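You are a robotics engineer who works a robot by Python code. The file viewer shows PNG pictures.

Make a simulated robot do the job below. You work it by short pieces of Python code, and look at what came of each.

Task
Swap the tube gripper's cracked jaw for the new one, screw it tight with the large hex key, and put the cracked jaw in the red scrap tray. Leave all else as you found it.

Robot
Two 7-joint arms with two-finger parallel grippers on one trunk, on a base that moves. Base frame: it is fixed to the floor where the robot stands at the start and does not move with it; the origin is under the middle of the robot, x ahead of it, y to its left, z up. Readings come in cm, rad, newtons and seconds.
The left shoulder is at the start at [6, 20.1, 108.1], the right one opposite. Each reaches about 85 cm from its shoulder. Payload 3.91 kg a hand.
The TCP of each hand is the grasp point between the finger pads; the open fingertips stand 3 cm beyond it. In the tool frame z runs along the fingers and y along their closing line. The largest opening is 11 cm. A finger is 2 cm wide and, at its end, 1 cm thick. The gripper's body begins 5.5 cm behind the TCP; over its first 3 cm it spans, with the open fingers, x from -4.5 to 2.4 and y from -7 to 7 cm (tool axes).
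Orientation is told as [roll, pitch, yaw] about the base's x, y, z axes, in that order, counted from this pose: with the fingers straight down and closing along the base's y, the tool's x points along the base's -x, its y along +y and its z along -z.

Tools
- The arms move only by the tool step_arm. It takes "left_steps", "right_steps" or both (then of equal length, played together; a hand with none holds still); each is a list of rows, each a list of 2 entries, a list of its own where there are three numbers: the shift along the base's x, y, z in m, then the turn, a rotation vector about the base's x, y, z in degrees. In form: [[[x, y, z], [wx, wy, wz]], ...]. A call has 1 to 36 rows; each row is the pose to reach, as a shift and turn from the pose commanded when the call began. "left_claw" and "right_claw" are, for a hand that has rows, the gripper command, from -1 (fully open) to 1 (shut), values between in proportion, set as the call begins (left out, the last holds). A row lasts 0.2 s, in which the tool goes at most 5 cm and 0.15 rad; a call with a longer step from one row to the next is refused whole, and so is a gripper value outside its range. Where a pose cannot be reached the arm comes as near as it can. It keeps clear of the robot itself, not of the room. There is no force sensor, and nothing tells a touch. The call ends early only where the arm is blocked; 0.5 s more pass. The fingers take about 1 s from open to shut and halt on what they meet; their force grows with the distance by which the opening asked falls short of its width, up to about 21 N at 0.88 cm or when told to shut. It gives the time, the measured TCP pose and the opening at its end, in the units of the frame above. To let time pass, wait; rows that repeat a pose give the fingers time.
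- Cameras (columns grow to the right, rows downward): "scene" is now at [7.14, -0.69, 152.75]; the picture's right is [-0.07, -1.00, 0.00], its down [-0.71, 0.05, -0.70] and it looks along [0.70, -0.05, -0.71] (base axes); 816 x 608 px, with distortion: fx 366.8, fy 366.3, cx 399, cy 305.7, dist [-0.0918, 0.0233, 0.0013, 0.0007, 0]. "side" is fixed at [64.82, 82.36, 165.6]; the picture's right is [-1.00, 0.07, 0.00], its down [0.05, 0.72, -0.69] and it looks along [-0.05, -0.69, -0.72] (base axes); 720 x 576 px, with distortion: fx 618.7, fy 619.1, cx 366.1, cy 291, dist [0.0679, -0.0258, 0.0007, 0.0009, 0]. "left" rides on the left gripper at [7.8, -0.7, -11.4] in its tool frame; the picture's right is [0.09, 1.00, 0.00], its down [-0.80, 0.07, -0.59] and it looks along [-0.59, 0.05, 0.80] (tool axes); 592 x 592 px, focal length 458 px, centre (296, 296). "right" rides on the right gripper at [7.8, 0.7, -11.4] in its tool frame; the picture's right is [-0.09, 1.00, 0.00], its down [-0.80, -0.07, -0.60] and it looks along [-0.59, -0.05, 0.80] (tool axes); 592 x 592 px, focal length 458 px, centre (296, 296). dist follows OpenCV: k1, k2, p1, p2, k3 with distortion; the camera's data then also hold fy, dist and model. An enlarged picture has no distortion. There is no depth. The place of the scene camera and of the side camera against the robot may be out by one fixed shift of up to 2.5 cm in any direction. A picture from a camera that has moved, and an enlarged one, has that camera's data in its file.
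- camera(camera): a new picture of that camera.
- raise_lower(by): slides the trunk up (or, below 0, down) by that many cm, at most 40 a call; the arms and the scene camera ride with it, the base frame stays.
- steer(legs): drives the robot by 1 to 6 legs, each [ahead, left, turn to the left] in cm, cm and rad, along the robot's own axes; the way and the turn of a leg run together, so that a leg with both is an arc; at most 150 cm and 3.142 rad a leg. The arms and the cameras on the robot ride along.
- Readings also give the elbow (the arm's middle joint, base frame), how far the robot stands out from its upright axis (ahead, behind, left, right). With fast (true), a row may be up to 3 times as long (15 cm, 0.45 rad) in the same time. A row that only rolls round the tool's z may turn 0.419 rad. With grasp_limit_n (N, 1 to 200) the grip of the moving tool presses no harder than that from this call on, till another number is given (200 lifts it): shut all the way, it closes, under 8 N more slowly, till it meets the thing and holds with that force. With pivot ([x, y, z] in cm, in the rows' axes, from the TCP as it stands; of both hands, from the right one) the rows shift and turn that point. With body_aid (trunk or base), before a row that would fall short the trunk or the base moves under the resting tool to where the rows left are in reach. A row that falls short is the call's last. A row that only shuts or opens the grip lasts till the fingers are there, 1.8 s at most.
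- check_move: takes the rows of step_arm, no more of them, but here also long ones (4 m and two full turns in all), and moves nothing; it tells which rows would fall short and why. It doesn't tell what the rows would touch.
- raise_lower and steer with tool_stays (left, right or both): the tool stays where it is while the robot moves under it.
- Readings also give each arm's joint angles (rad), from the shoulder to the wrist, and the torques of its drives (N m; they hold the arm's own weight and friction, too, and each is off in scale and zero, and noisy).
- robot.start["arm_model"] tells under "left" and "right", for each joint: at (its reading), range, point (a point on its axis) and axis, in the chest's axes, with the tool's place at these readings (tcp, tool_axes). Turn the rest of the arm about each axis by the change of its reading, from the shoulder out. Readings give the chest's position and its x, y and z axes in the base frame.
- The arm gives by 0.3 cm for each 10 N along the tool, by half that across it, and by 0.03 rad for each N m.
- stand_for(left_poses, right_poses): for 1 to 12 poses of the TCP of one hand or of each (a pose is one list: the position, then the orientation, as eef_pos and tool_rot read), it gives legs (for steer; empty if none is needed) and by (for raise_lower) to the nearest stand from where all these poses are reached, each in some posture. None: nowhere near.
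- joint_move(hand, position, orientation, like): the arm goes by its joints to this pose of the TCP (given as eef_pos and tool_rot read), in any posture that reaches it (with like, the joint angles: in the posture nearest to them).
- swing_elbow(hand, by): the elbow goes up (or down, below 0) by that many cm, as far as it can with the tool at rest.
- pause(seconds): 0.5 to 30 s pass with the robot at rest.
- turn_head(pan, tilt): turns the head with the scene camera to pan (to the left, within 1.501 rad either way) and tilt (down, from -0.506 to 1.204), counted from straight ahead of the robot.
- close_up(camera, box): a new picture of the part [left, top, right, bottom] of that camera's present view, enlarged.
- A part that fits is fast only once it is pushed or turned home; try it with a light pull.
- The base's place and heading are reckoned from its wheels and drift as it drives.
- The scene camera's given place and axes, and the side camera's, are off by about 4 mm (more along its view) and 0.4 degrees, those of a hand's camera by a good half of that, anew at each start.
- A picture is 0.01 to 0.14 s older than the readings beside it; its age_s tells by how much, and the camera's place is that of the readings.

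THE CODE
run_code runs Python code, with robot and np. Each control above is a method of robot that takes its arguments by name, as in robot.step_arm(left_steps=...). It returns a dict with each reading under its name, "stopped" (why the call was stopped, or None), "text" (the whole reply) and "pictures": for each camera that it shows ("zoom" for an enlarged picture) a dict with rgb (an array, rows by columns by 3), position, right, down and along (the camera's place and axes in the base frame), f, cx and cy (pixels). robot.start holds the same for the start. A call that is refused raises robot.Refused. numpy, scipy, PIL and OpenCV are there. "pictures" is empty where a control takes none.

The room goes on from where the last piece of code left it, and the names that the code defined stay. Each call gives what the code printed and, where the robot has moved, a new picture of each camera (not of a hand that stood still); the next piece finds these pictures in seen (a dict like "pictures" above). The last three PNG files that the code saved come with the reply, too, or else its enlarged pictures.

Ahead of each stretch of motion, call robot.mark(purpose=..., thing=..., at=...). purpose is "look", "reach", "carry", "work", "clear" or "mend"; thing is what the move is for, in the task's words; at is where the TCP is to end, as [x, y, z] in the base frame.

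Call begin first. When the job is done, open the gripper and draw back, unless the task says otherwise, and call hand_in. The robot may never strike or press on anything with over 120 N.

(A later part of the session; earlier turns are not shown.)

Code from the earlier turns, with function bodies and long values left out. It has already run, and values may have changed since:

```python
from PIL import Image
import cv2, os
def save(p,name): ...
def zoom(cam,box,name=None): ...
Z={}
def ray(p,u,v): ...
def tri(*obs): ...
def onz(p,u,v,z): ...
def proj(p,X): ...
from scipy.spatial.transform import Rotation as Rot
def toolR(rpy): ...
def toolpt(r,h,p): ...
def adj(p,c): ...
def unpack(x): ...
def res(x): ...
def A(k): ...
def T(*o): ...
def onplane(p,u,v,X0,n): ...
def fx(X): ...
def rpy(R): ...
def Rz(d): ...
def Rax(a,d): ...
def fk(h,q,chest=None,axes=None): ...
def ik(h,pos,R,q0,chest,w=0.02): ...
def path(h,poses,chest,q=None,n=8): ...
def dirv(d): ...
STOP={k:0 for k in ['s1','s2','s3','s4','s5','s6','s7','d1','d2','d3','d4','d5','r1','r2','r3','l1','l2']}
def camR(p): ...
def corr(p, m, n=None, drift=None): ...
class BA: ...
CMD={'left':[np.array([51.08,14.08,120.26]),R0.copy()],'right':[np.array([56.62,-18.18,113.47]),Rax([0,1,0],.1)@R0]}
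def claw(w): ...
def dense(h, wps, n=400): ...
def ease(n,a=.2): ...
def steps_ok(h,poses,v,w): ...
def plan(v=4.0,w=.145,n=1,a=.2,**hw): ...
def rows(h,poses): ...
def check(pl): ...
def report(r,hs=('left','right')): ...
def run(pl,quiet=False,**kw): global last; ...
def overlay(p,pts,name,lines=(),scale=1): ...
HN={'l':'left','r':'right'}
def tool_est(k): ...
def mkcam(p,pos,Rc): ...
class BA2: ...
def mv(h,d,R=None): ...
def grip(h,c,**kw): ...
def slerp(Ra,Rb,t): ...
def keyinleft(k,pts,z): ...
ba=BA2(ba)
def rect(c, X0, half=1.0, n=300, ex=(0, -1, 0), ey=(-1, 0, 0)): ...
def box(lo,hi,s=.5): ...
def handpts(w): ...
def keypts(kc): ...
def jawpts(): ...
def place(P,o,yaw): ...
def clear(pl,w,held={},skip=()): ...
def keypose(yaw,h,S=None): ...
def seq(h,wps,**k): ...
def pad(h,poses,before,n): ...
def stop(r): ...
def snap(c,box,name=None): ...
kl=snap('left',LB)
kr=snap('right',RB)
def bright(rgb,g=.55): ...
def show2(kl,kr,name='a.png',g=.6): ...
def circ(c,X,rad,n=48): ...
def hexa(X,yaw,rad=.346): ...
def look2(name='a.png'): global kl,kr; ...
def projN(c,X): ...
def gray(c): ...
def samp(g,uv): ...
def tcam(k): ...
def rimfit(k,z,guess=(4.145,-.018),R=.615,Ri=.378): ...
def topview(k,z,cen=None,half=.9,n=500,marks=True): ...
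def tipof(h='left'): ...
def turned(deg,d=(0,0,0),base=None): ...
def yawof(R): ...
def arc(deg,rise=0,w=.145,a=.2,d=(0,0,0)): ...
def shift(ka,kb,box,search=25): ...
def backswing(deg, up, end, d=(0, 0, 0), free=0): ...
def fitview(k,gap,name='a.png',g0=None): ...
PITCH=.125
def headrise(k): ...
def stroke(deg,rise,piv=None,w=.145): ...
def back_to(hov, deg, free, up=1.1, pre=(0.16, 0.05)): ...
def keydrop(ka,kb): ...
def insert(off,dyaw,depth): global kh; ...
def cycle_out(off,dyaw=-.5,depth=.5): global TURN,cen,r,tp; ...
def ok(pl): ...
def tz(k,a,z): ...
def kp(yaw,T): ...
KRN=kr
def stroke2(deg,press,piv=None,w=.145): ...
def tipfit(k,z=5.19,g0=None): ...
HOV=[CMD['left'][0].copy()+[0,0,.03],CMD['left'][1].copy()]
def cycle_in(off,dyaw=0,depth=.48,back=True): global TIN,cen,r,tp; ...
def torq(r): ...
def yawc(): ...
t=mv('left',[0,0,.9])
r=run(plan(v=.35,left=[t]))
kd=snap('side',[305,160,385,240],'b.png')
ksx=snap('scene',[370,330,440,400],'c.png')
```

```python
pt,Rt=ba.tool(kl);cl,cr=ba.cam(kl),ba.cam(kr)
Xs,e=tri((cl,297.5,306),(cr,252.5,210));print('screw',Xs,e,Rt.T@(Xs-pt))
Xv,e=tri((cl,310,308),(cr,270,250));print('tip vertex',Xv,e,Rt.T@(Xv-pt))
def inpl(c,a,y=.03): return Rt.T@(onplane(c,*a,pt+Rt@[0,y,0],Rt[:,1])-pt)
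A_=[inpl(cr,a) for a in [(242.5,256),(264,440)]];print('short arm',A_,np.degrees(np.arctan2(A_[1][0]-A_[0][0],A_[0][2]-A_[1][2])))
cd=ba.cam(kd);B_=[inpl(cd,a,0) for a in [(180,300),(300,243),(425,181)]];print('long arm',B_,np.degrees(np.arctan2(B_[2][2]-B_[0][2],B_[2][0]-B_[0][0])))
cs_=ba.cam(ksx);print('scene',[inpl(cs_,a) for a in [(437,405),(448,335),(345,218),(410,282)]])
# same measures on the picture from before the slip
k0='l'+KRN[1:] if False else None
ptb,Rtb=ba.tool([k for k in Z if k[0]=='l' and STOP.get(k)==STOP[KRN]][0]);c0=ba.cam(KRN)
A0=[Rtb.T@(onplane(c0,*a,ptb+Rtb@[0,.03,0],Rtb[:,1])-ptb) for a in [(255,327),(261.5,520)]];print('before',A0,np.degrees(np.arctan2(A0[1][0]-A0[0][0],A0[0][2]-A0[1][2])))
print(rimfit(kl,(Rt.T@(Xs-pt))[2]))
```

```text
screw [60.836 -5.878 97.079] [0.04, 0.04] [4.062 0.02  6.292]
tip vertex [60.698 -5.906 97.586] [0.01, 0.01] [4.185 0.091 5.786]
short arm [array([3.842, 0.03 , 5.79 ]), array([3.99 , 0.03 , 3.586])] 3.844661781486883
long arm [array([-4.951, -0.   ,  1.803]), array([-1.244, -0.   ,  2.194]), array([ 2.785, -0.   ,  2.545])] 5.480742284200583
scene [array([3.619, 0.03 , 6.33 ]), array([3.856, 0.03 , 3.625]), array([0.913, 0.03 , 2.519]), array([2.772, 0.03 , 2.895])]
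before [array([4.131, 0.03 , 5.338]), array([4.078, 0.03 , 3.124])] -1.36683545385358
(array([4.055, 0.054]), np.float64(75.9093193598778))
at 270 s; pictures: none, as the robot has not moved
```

```python
KT=Rax([0,1,0],-5.3);print(KT[:,2])
TIPr=np.array([3.84,.08,5.79]);TIP=KT.T@TIPr;print(TIP)
CMD['left'][1]=CMD['left'][1]@KT     # from here on the left pose is kept in the key's axes
_toolR=toolR
def tcam(k):
    mp,mR=ba.mount(HN[k[0]])
    return mkcam(Z[k],KT.T@mp,KT.T@mR) if k[0]=='l' else mkcam(Z[k],mp,mR)
def rerr(r,h): return np.degrees(Rot.from_matrix(toolR(r[h+'_tool_rot'])@(KT if h=='left' else np.eye(3))@CMD[h][1].T).as_rotvec())
def report(r,hs=('left','right')):
    for h in hs:
        print(h,'pos',r[h+'_eef_pos'],'err',np.array(r[h+'_eef_pos'])-CMD[h][0],'rot err deg',rerr(r,h),'w',r[h+'_width'])
        print('   q',r[h+'_joint angles'],'tau',r[h+'_joint torques'])
    print('stopped',r['stopped'],'clock',r['clock'])
def torq(r):
    e=rerr(r,'left')
    return dict(yaw=round(float(yawof(CMD['left'][1])),1),lag=round(float(e[2]),2),tilt=np.round(e[:2],2).tolist(),tau7=r['left_joint torques'][6],w=r['left_width'],err=np.round(np.array(r['left_eef_pos'])-CMD['left'][0],2).tolist())
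def fitview(k,gap,name='a.png',g0=None):
    z=TIP[2]+gap;cen,s=rimfit(k,z,TIP[:2]);c=tcam(k)
    im=cv2.resize(bright(c['rgb'],.7)[200:500,150:450],None,fx=2,fy=2,interpolation=cv2.INTER_CUBIC)
    def poly(P,col): cv2.polylines(im,[np.round(16*((projN(c,np.array(P))-[150,200]+.5)*2-.5)).astype(np.int32)],False,col,1,cv2.LINE_AA,4)
    for R in(.615,.378): poly(circ(c,[cen[0],cen[1],z],R),(0,255,0))
    poly(hexa(TIP,0),(255,0,0))
    Image.fromarray(np.hstack([im,cv2.resize(bright(Z[kr]['rgb'],.5),(600,600))])).save(name)
    print('rim',cen,round(s),'offset',cen-TIP[:2]);return cen,TIP[:2]
Rreal=CMD['left'][1]@KT.T
T1=tipof()+Rreal@np.array([4.058-3.84,.045-.08,0])+[0,0,-.25]
H2=kp(41.5,T1);print(tipof(),T1)
pl=plan(v=.3,w=.035,left=[H2]);print(len(pl['left']))
r=run(pl);stop(r);look2();cen,tp=fitview(kl,.25)
```

```text
[-0.092  0.     0.996]
[4.358 0.08  5.411]
[61.049 -5.526 97.509] [60.909 -5.696 97.259]
4
left pos [64.32, -3.04, 102.72] err [ 0.094 -0.172  0.05 ] rot err deg [ 0.038  0.301 -0.039] w 0.52
   q [-0.731, 0.822, -0.328, 1.337, 0.021, 1.21, 1.208] tau [-4.87, -15.34, 1.07, -6.06, 0.2, 0.05, -0.09]
stopped None clock 270.8
rim [4.328 0.17 ] 89 offset [-0.03  0.09]
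at 271 s; pictures: scene, left, side, a.png
```

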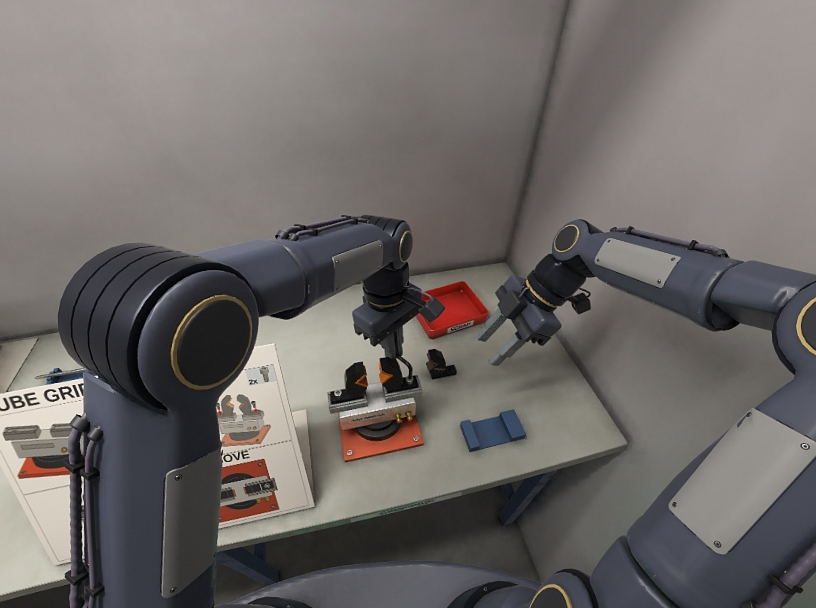

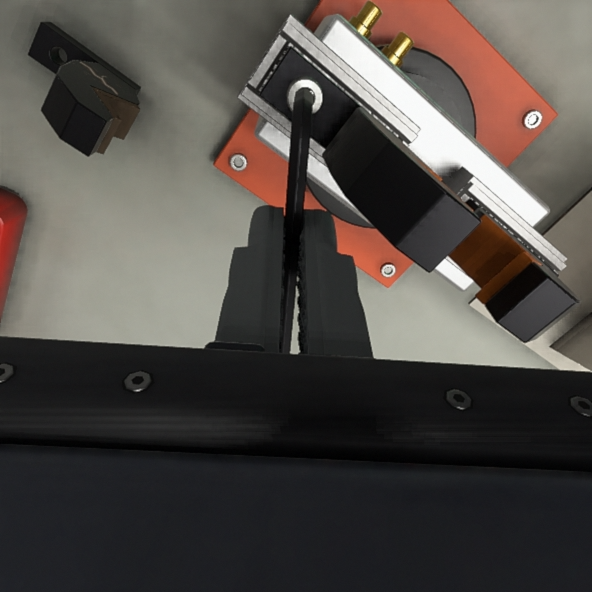

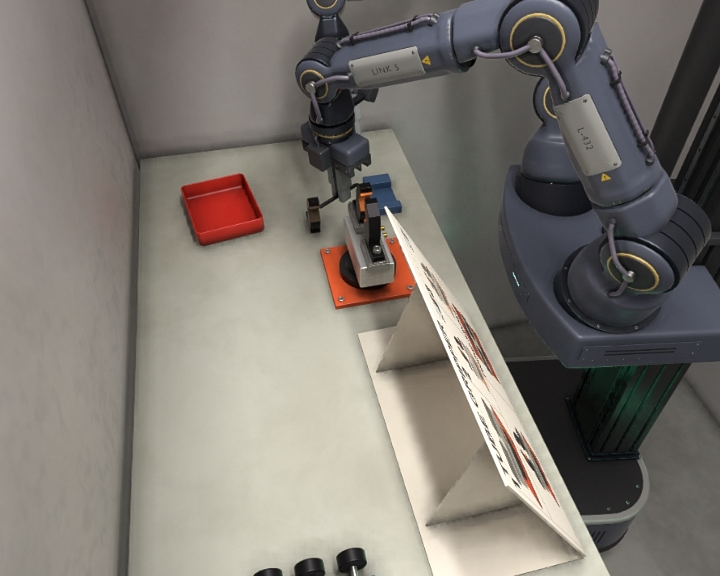

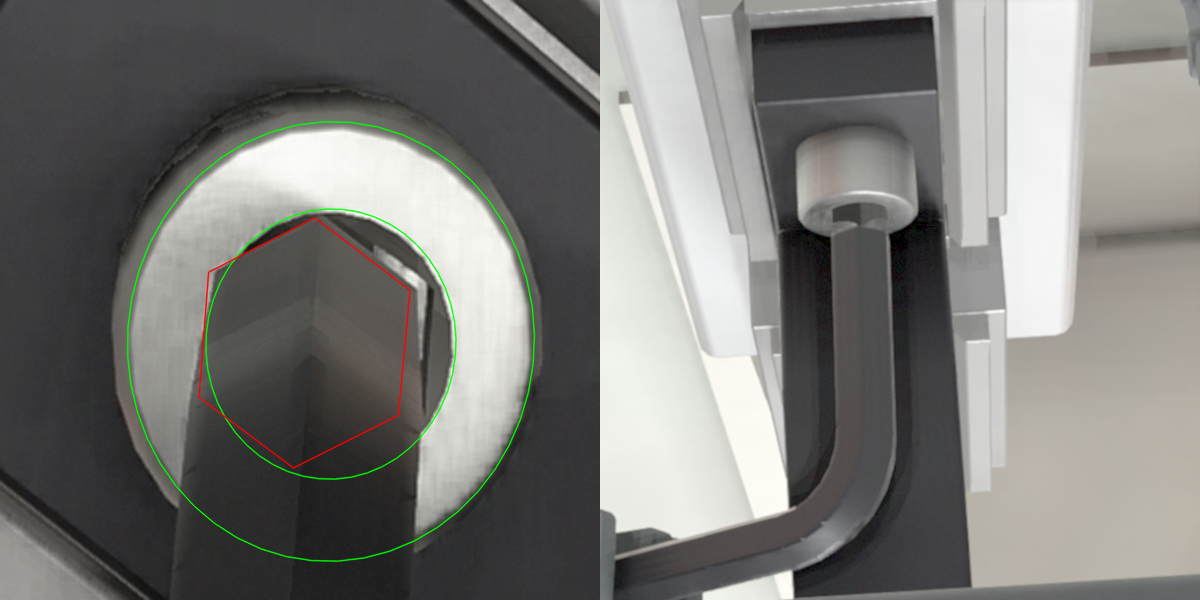

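```python
d=CMD['left'][1]@np.array([-.03,.07,0])
robot.mark(purpose='work',thing='large hex key into the screw',at=list(CMD['left'][0]+d-[0,0,.68]))
r=run({'left':[turned(0,d*.7+[0,0,-.08]),turned(0,d+[0,0,-.19])]});stop(r);look2()
cen,tp=fitview(kl,.08)
```

```text
left pos [64.28, -2.97, 102.59] err [ 0.078 -0.174  0.11 ] rot err deg [ 0.029  0.14  -0.029] w 0.52
   q [-0.73, 0.824, -0.328, 1.342, 0.021, 1.203, 1.208] tau [-4.52, -14.17, 0.72, -6.23, 0.15, -0.06, -0.06]
stopped None clock 271.7
rim [4.34  0.158] 91 offset [-0.018  0.078]
at 272 s; pictures: scene, side, a.png
```

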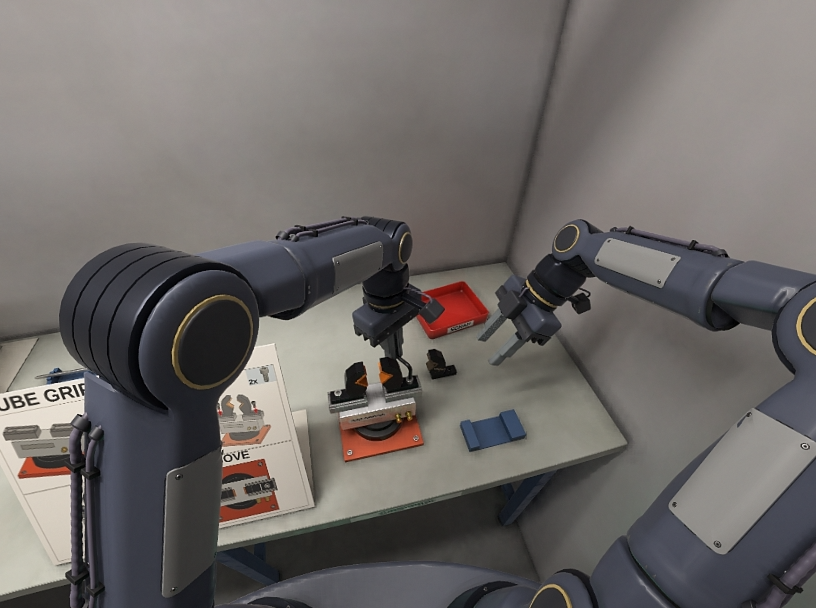

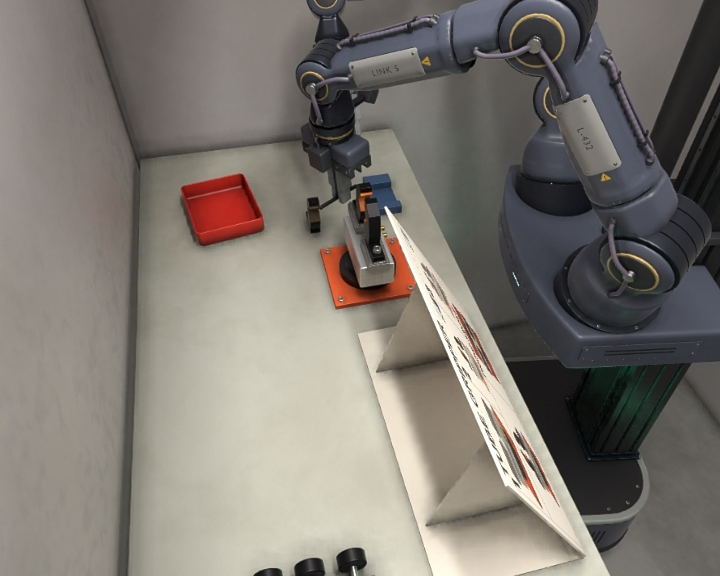

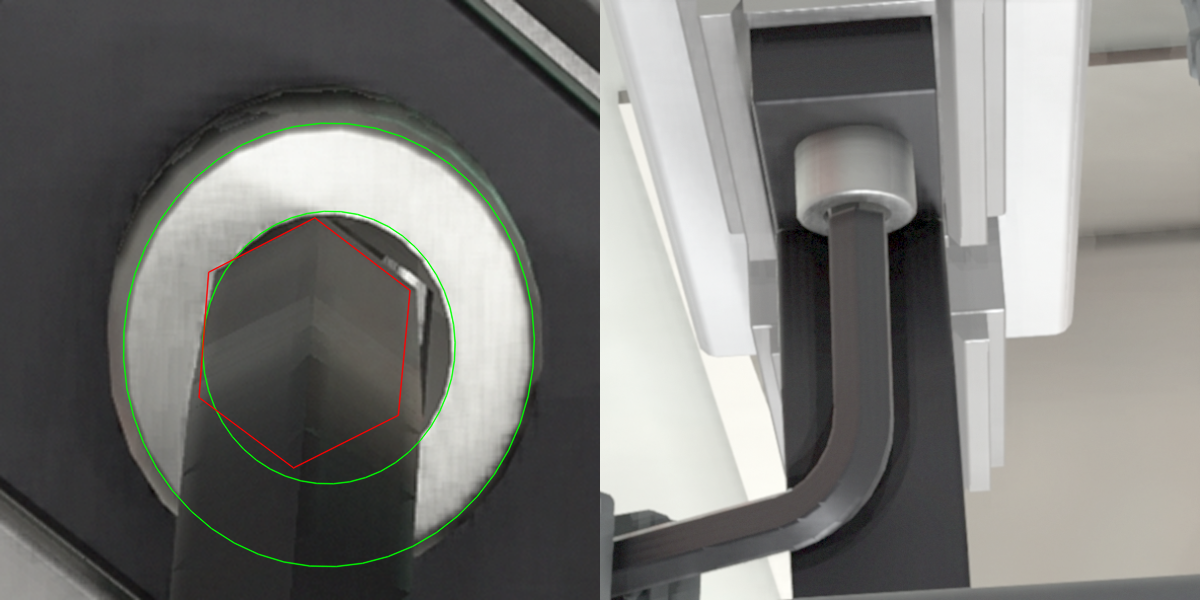

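```python
d=CMD['left'][1]@np.array([-.022,.06,0])
r=run({'left':[turned(0,d),turned(0,d)]});stop(r);look2()
cen,tp=fitview(kl,.08)
```

```text
left pos [64.06, -3.0, 102.54] err [-0.119 -0.264  0.06 ] rot err deg [ 0.029  0.14  -0.029] w 0.52
   q [-0.73, 0.82, -0.33, 1.347, 0.019, 1.199, 1.206] tau [-5.16, -14.71, 0.67, -6.09, 0.13, -0.04, -0.07]
stopped None clock 272.1
rim [4.358 0.026] 91 offset [ 0.    -0.054]
at 272 s; pictures: scene, side, a.png
```

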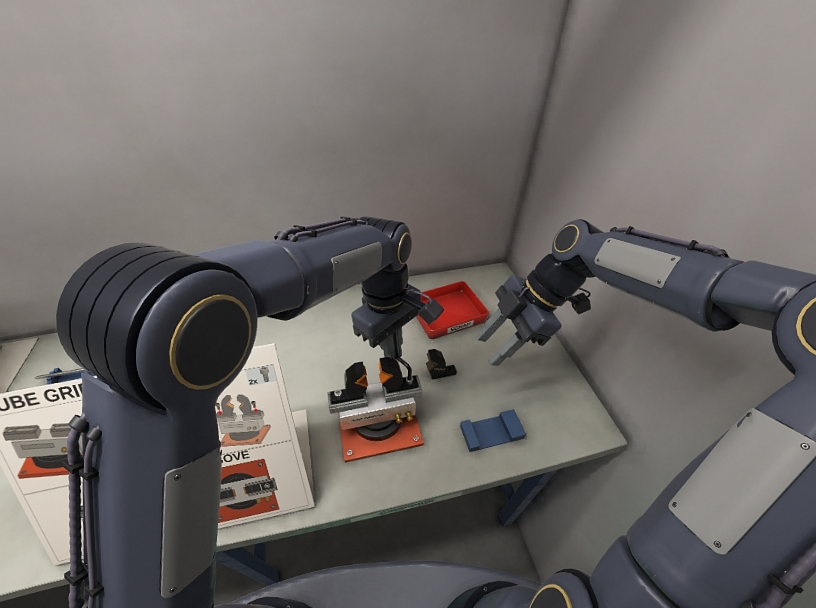

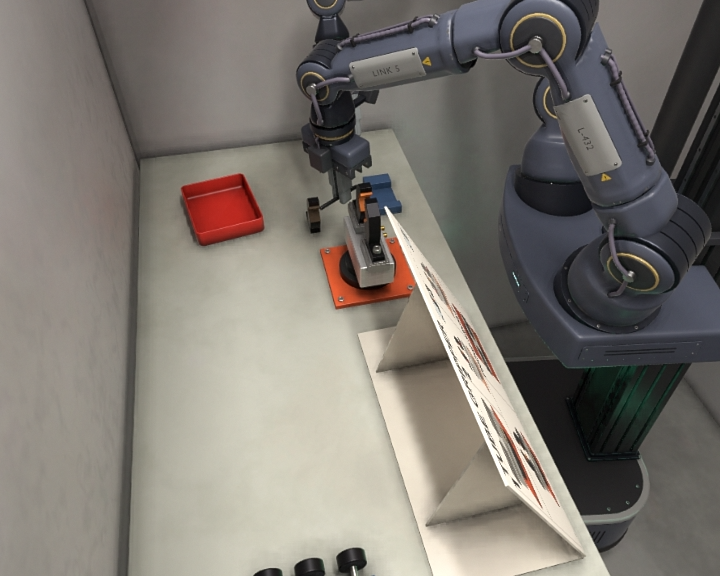

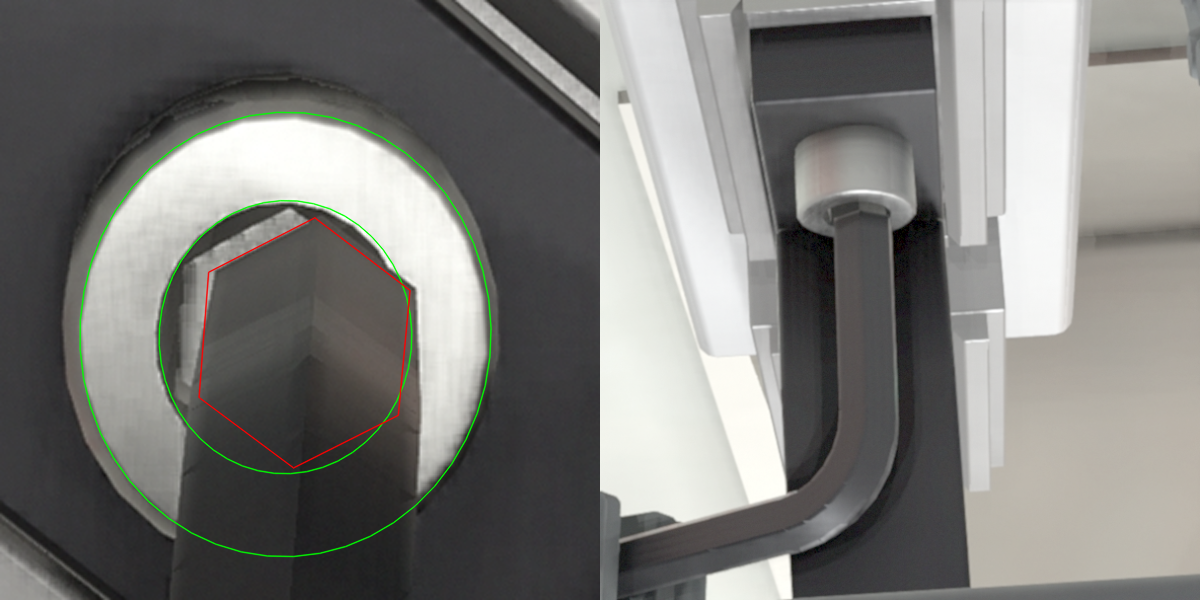

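```python
KEYBOX=(120,420,330,560);kh0=kr
d=CMD['left'][1]@np.array([0,-.055,0])
r=run({'left':[turned(0,d+[0,0,-.05]),turned(0,d+[0,0,-.16]),turned(0,d+[0,0,-.28])]});stop(r);look2()
print(keydrop(kh0,kr));cen,tp=fitview(kl,-.18)
```

```text
left pos [64.23, -2.84, 102.37] err [ 0.015 -0.062  0.17 ] rot err deg [-0.085  0.269 -0.029] w 0.52
   q [-0.726, 0.824, -0.328, 1.344, 0.021, 1.199, 1.204] tau [-4.41, -13.97, 0.66, -5.78, 0.05, -0.01, -0.05]
stopped None clock 273.0
(0.154, 0.99)
rim [4.418 0.092] 90 offset [0.06  0.012]
at 273 s; pictures: scene, side, a.png
```

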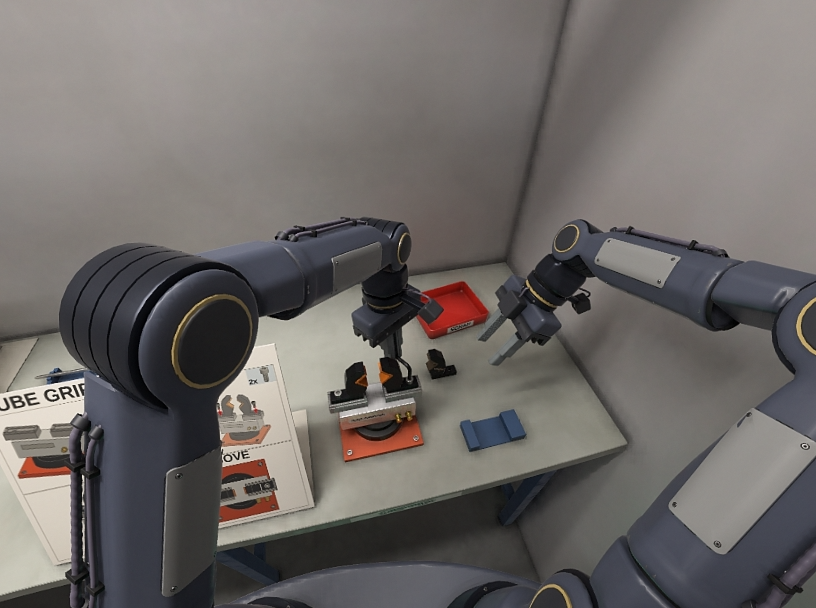

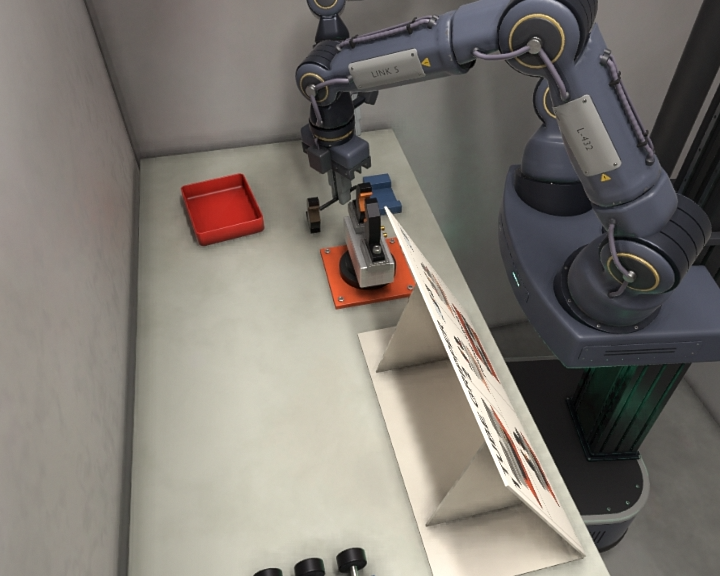

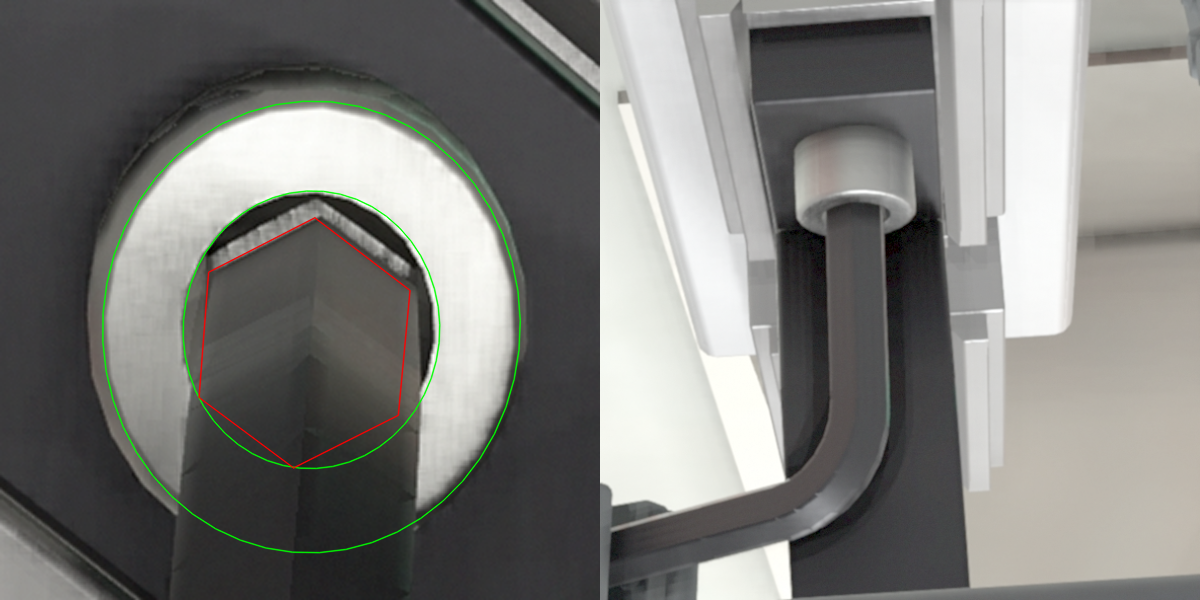

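```python
d=CMD['left'][1]@np.array([.03,0,0])
r=run({'left':[turned(0,d+[0,0,-.08]),turned(0,d+[0,0,-.22]),turned(0,d+[0,0,-.35])]});stop(r);look2()
print(keydrop(kh0,kr),torq(r));cen,tp=fitview(kl,-.42,'b.png')
```

```text
left pos [64.16, -2.88, 101.88] err [-0.033 -0.082  0.03 ] rot err deg [-0.085  0.269 -0.029] w 0.52
   q [-0.724, 0.829, -0.326, 1.351, 0.023, 1.189, 1.203] tau [-4.22, -13.51, 0.61, -6.04, 0.05, -0.02, -0.06]
stopped None clock 274.2
(0.583, 0.97) {'yaw': 41.5, 'lag': -0.03, 'tilt': [-0.09, 0.27], 'tau7': -0.06, 'w': 0.52, 'err': [-0.03, -0.08, 0.03]}
rim [4.376 0.104] 93 offset [0.018 0.024]
at 274 s; pictures: scene, left, side, a.png, b.png
```

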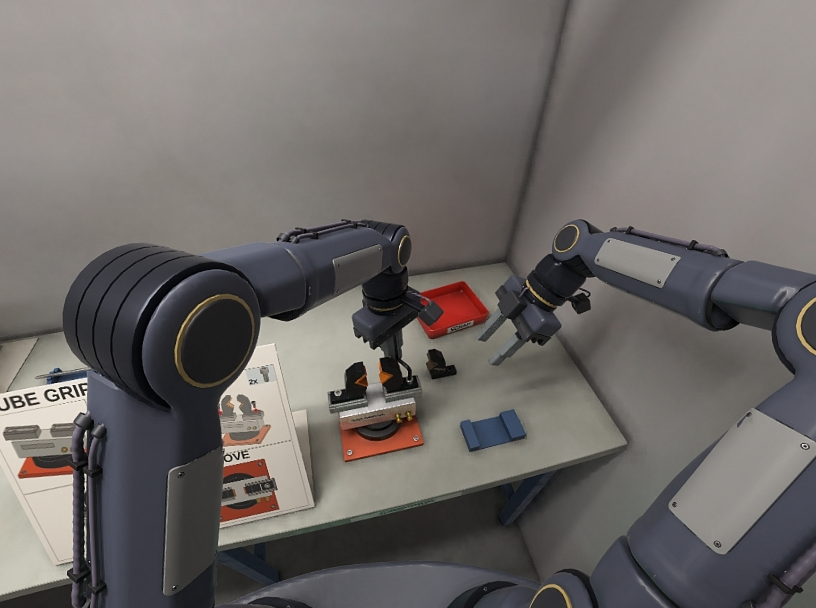

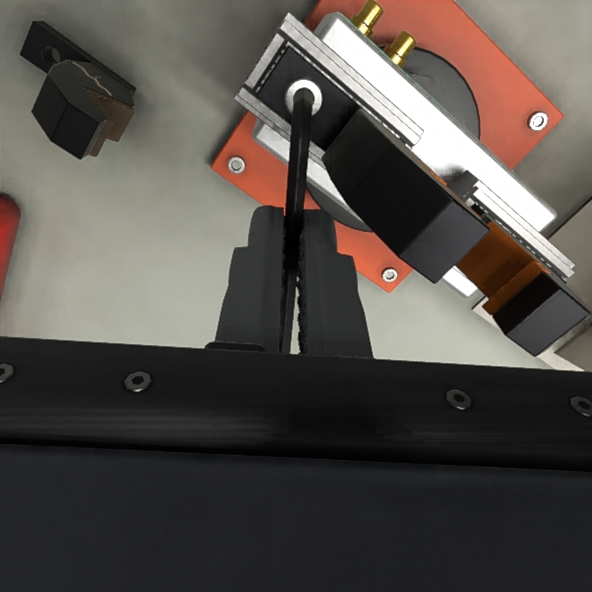

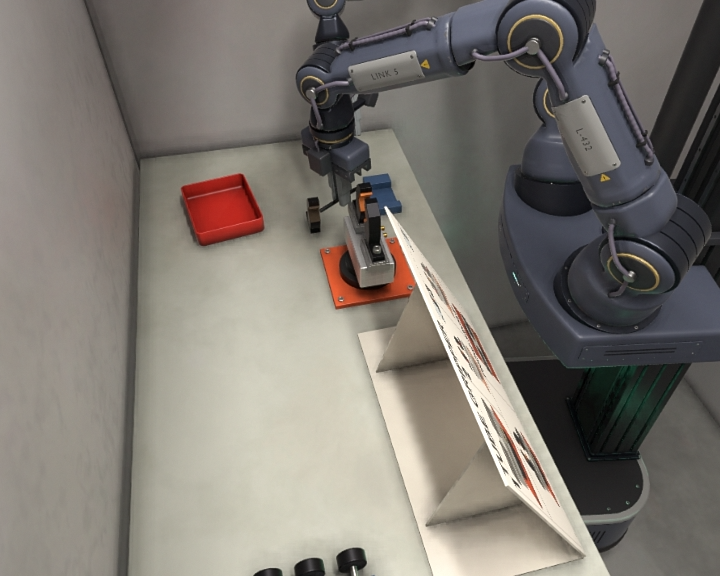

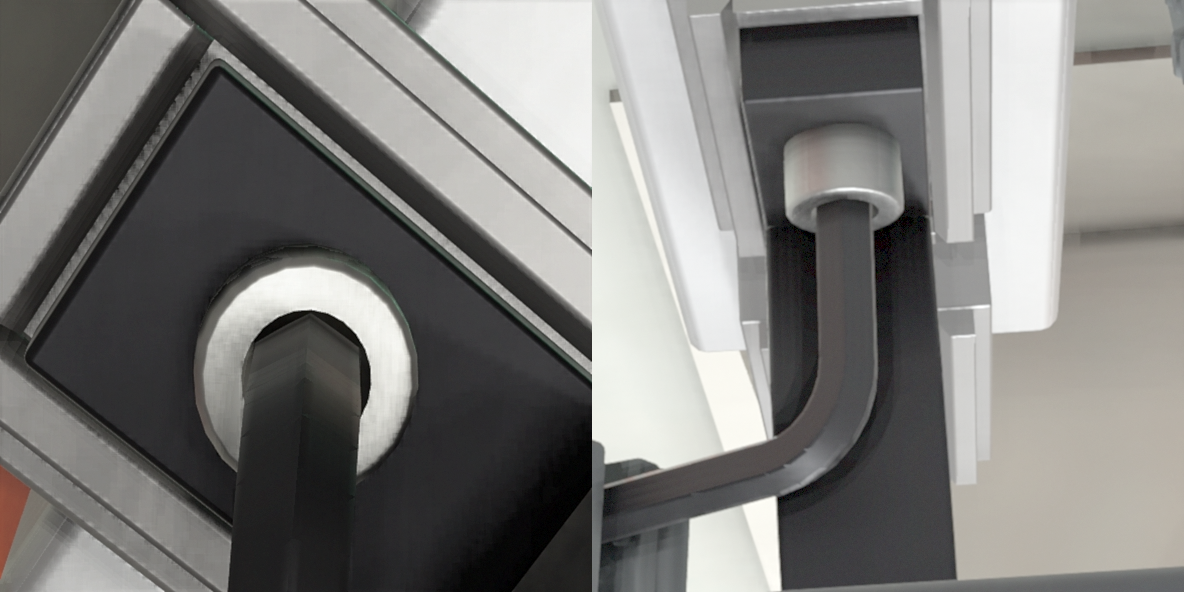

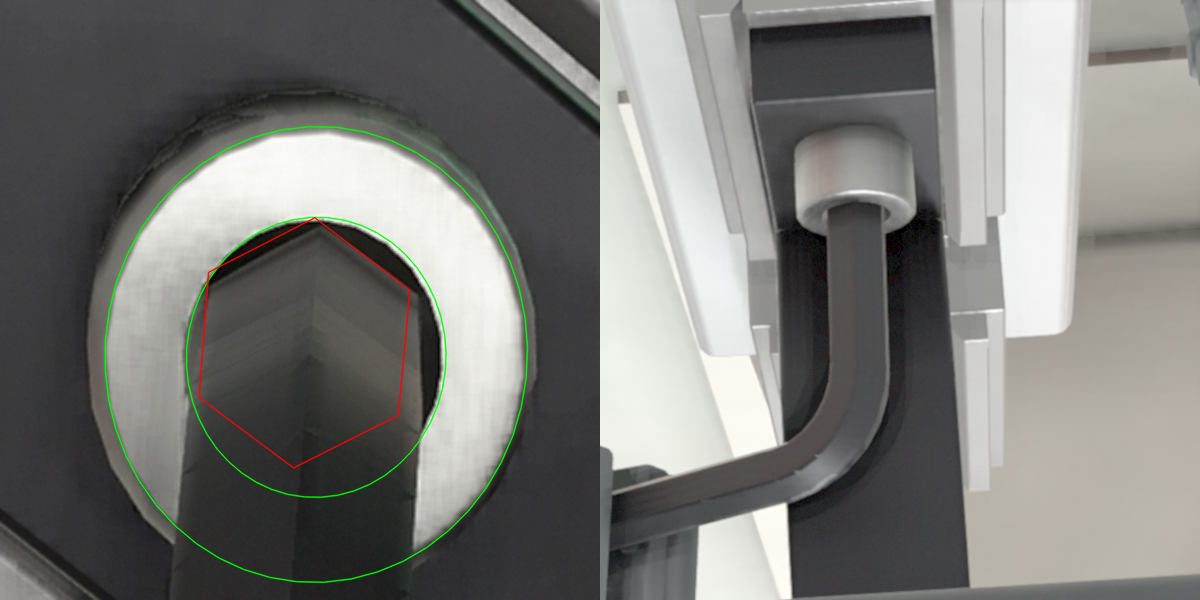

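```python
robot.mark(purpose='work',thing='screw of the new jaw',at=list(turned(-35)[0]))
KIN=kl
for step in (14,8,8,8,8,8):
    r=run(arc(-step,-step/360*PITCH,w=.1,a=.05),quiet=True);q=torq(r);print(q,r['left_joint torques'])
    if r['stopped'] or q['lag']>.45 or q['tau7']<-.17 or q['w']>.56: break
stop(r);look2();print(headrise(kr))
```

```text
{'yaw': 27.5, 'lag': -0.23, 'tilt': [0.06, 0.0], 'tau7': -0.06, 'w': 0.52, 'err': [-0.08, -0.1, 0.09]} [-4.08, -13.9, 0.62, -6.69, -0.06, -0.13, -0.06]
{'yaw': 19.5, 'lag': 0.25, 'tilt': [0.22, 0.05], 'tau7': -0.23, 'w': 0.53, 'err': [-0.06, 0.03, 0.31]} [-4.21, -14.18, 0.98, -5.78, -0.13, -0.46, -0.23]
(-0.002, array([ 3.1, -0.2], dtype=float32), 0.97, 0.89)
at 276 s; pictures: scene, left, side, a.png
```

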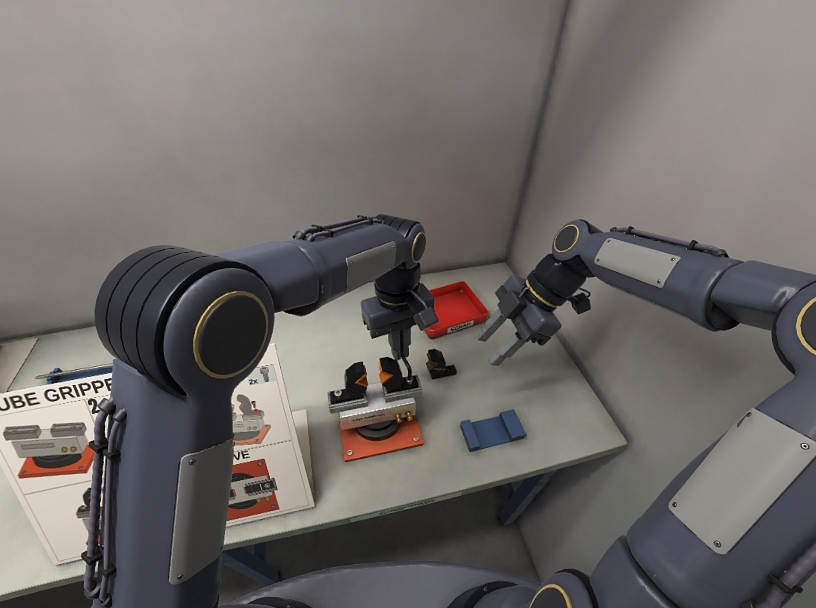

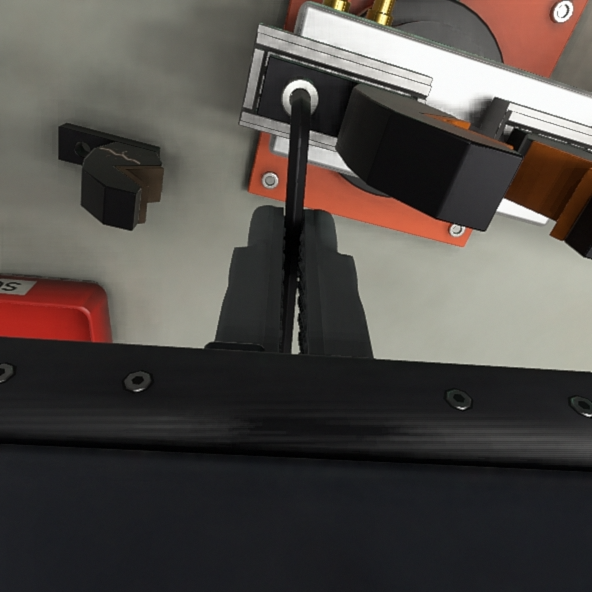

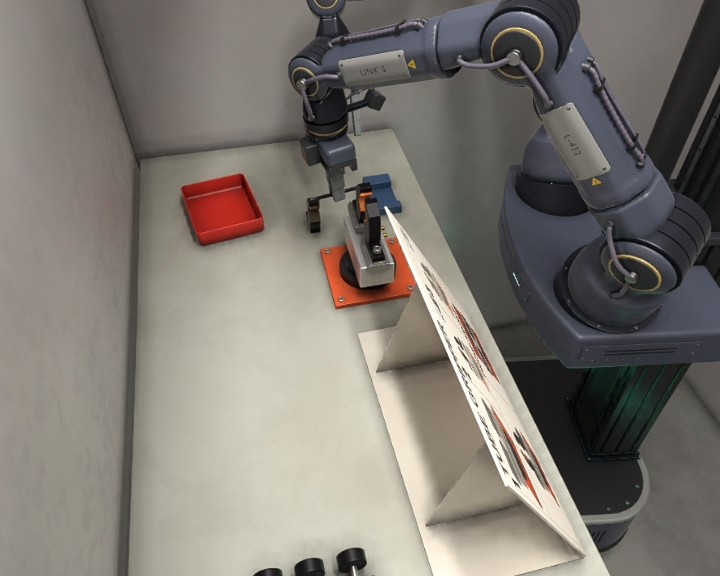

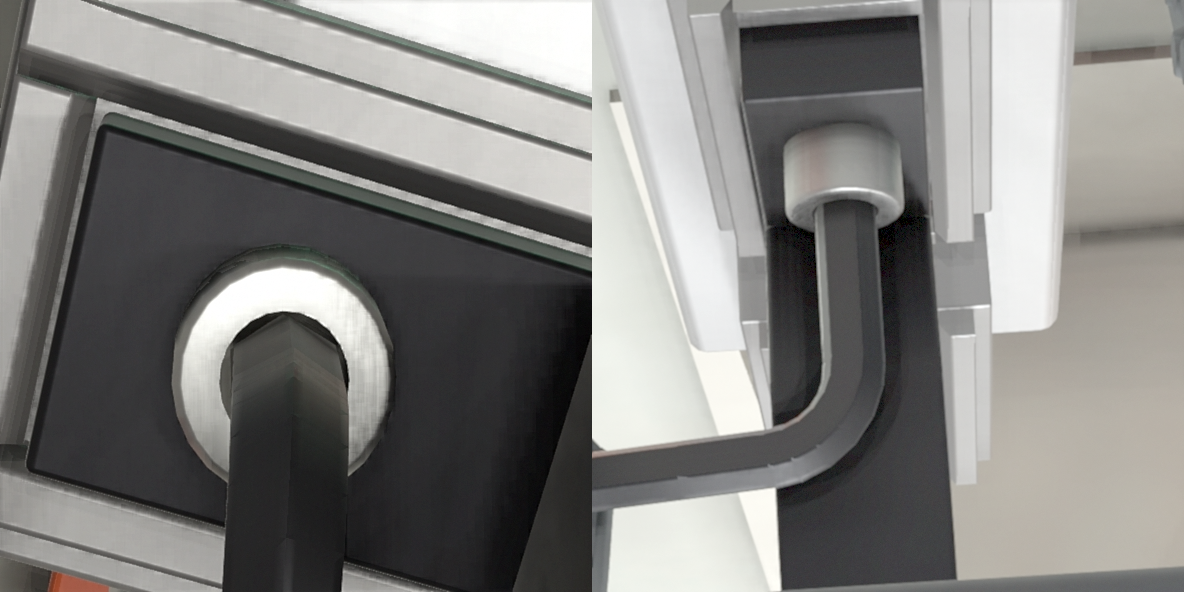

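```python
TQ=[]
def key_state(k):
    # side shift of the key's bend in the hand, from the picture
    s,v=shift(KIN,k,(225,470,375,580),60);return np.round(s,1).tolist(),v
for step in (3,3,3):
    r=run({'left':[turned(-step/2),turned(-step)]},quiet=True);q=torq(r);stop(r);look2();print(q,r['left_joint torques'],key_state(kl));TQ.append((q,kl,kr))
    if r['stopped'] or q['tau7']<-.6 or q['w']>.62: break
```

```text
{'yaw': 16.5, 'lag': 0.44, 'tilt': [0.14, 0.13], 'tau7': -0.24, 'w': 0.53, 'err': [-0.03, 0.02, 0.17]} [-5.04, -13.67, 1.24, -6.01, -0.04, -0.05, -0.24] ([-8.300000190734863, -4.199999809265137], 0.67)
{'yaw': 13.5, 'lag': 0.04, 'tilt': [0.38, 0.36], 'tau7': -0.21, 'w': 0.53, 'err': [0.06, -0.0, 0.22]} [-4.9, -14.63, 1.09, -6.5, 0.03, -0.67, -0.21] ([-8.399999618530273, -3.200000047683716], 0.57)
{'yaw': 10.5, 'lag': 0.43, 'tilt': [0.17, 0.0], 'tau7': -0.22, 'w': 0.53, 'err': [-0.19, -0.0, 0.14]} [-4.71, -15.01, 1.33, -6.12, 0.04, -0.73, -0.22] ([-9.0, -1.100000023841858], 0.54)
at 278 s; pictures: scene, left, side, a.png
```

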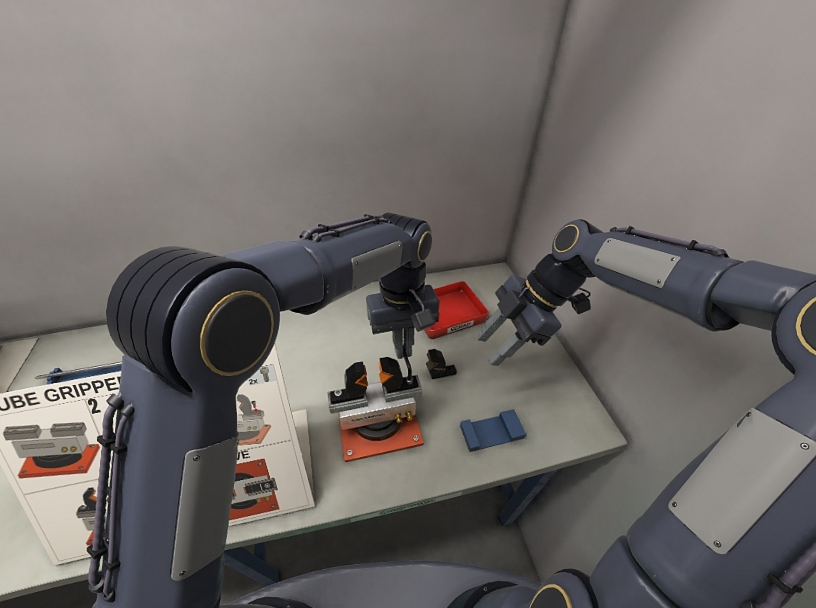

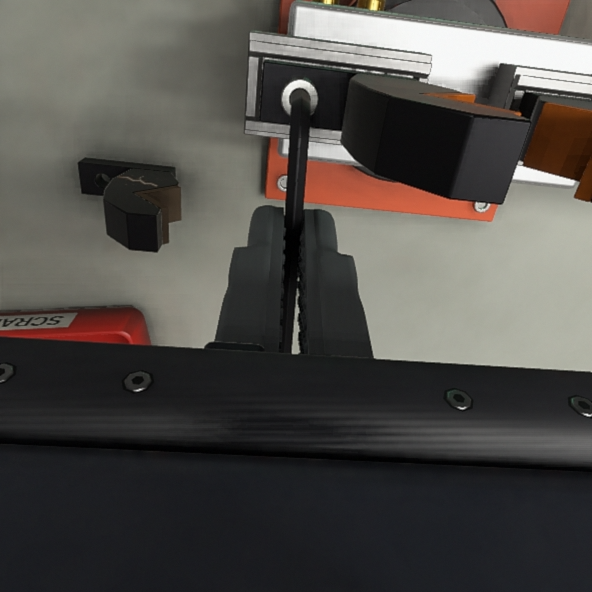

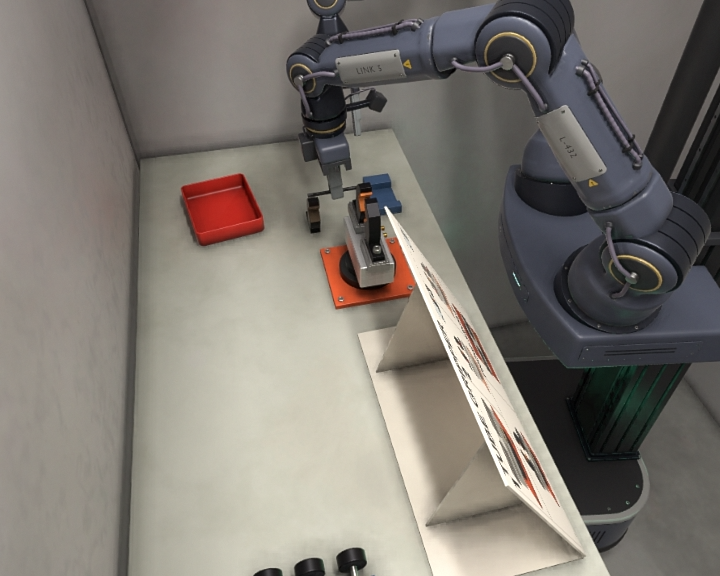

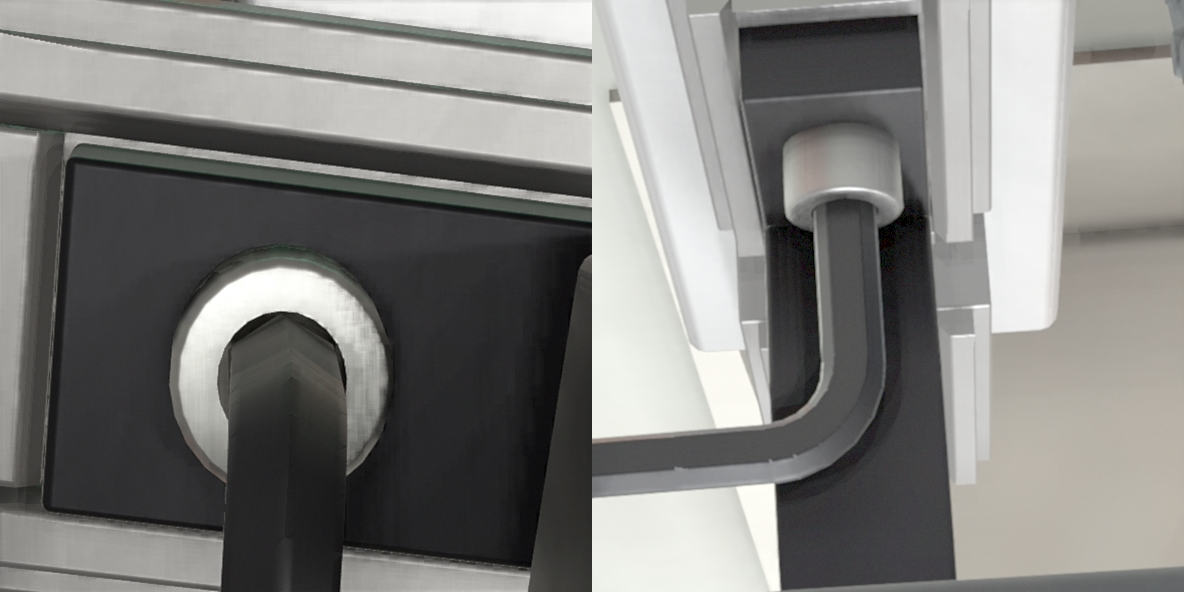

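```python
import inspect
robot.mark(purpose='work',thing='screw tight with the large hex key',at=[float(x) for x in turned(-20)[0]])
for i in range(5):
    r=run({'left':[turned(-2.5),turned(-5)]},quiet=True);t=torq(r);print(t,r['left_joint torques'])
    if t['tau7']<-0.5 or t['w']>0.62 or r['stopped']: break
stop(r);look2()
print(headrise(kr))
```

```text
{'yaw': 5.5, 'lag': 0.34, 'tilt': [0.02, 0.38], 'tau7': -0.21, 'w': 0.53, 'err': [0.08, 0.06, 0.06]} [-6.11, -14.38, 1.81, -6.18, 0.15, -0.24, -0.21]
{'yaw': 0.5, 'lag': 0.4, 'tilt': [0.17, 0.26], 'tau7': -0.26, 'w': 0.53, 'err': [-0.02, 0.1, 0.09]} [-5.7, -14.88, 2.17, -5.86, 0.42, -0.2, -0.26]
{'yaw': -4.5, 'lag': 0.63, 'tilt': [0.36, 0.23], 'tau7': -0.22, 'w': 0.53, 'err': [-0.02, 0.03, 0.2]} [-6.7, -15.05, 2.35, -6.1, 0.42, -0.52, -0.22]
{'yaw': -9.5, 'lag': 0.58, 'tilt': [0.43, 0.13], 'tau7': -0.28, 'w': 0.53, 'err': [-0.02, 0.05, 0.21]} [-7.01, -16.23, 2.67, -5.48, 0.47, 0.04, -0.28]
{'yaw': -14.5, 'lag': 0.45, 'tilt': [0.24, 0.26], 'tau7': -0.36, 'w': 0.54, 'err': [0.11, 0.11, 0.21]} [-6.74, -15.83, 2.27, -6.96, 0.15, -0.27, -0.36]
(-0.003, array([ 2.7, -0.3], dtype=float32), 0.98, 0.95)
at 282 s; pictures: scene, left, side, a.png
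```

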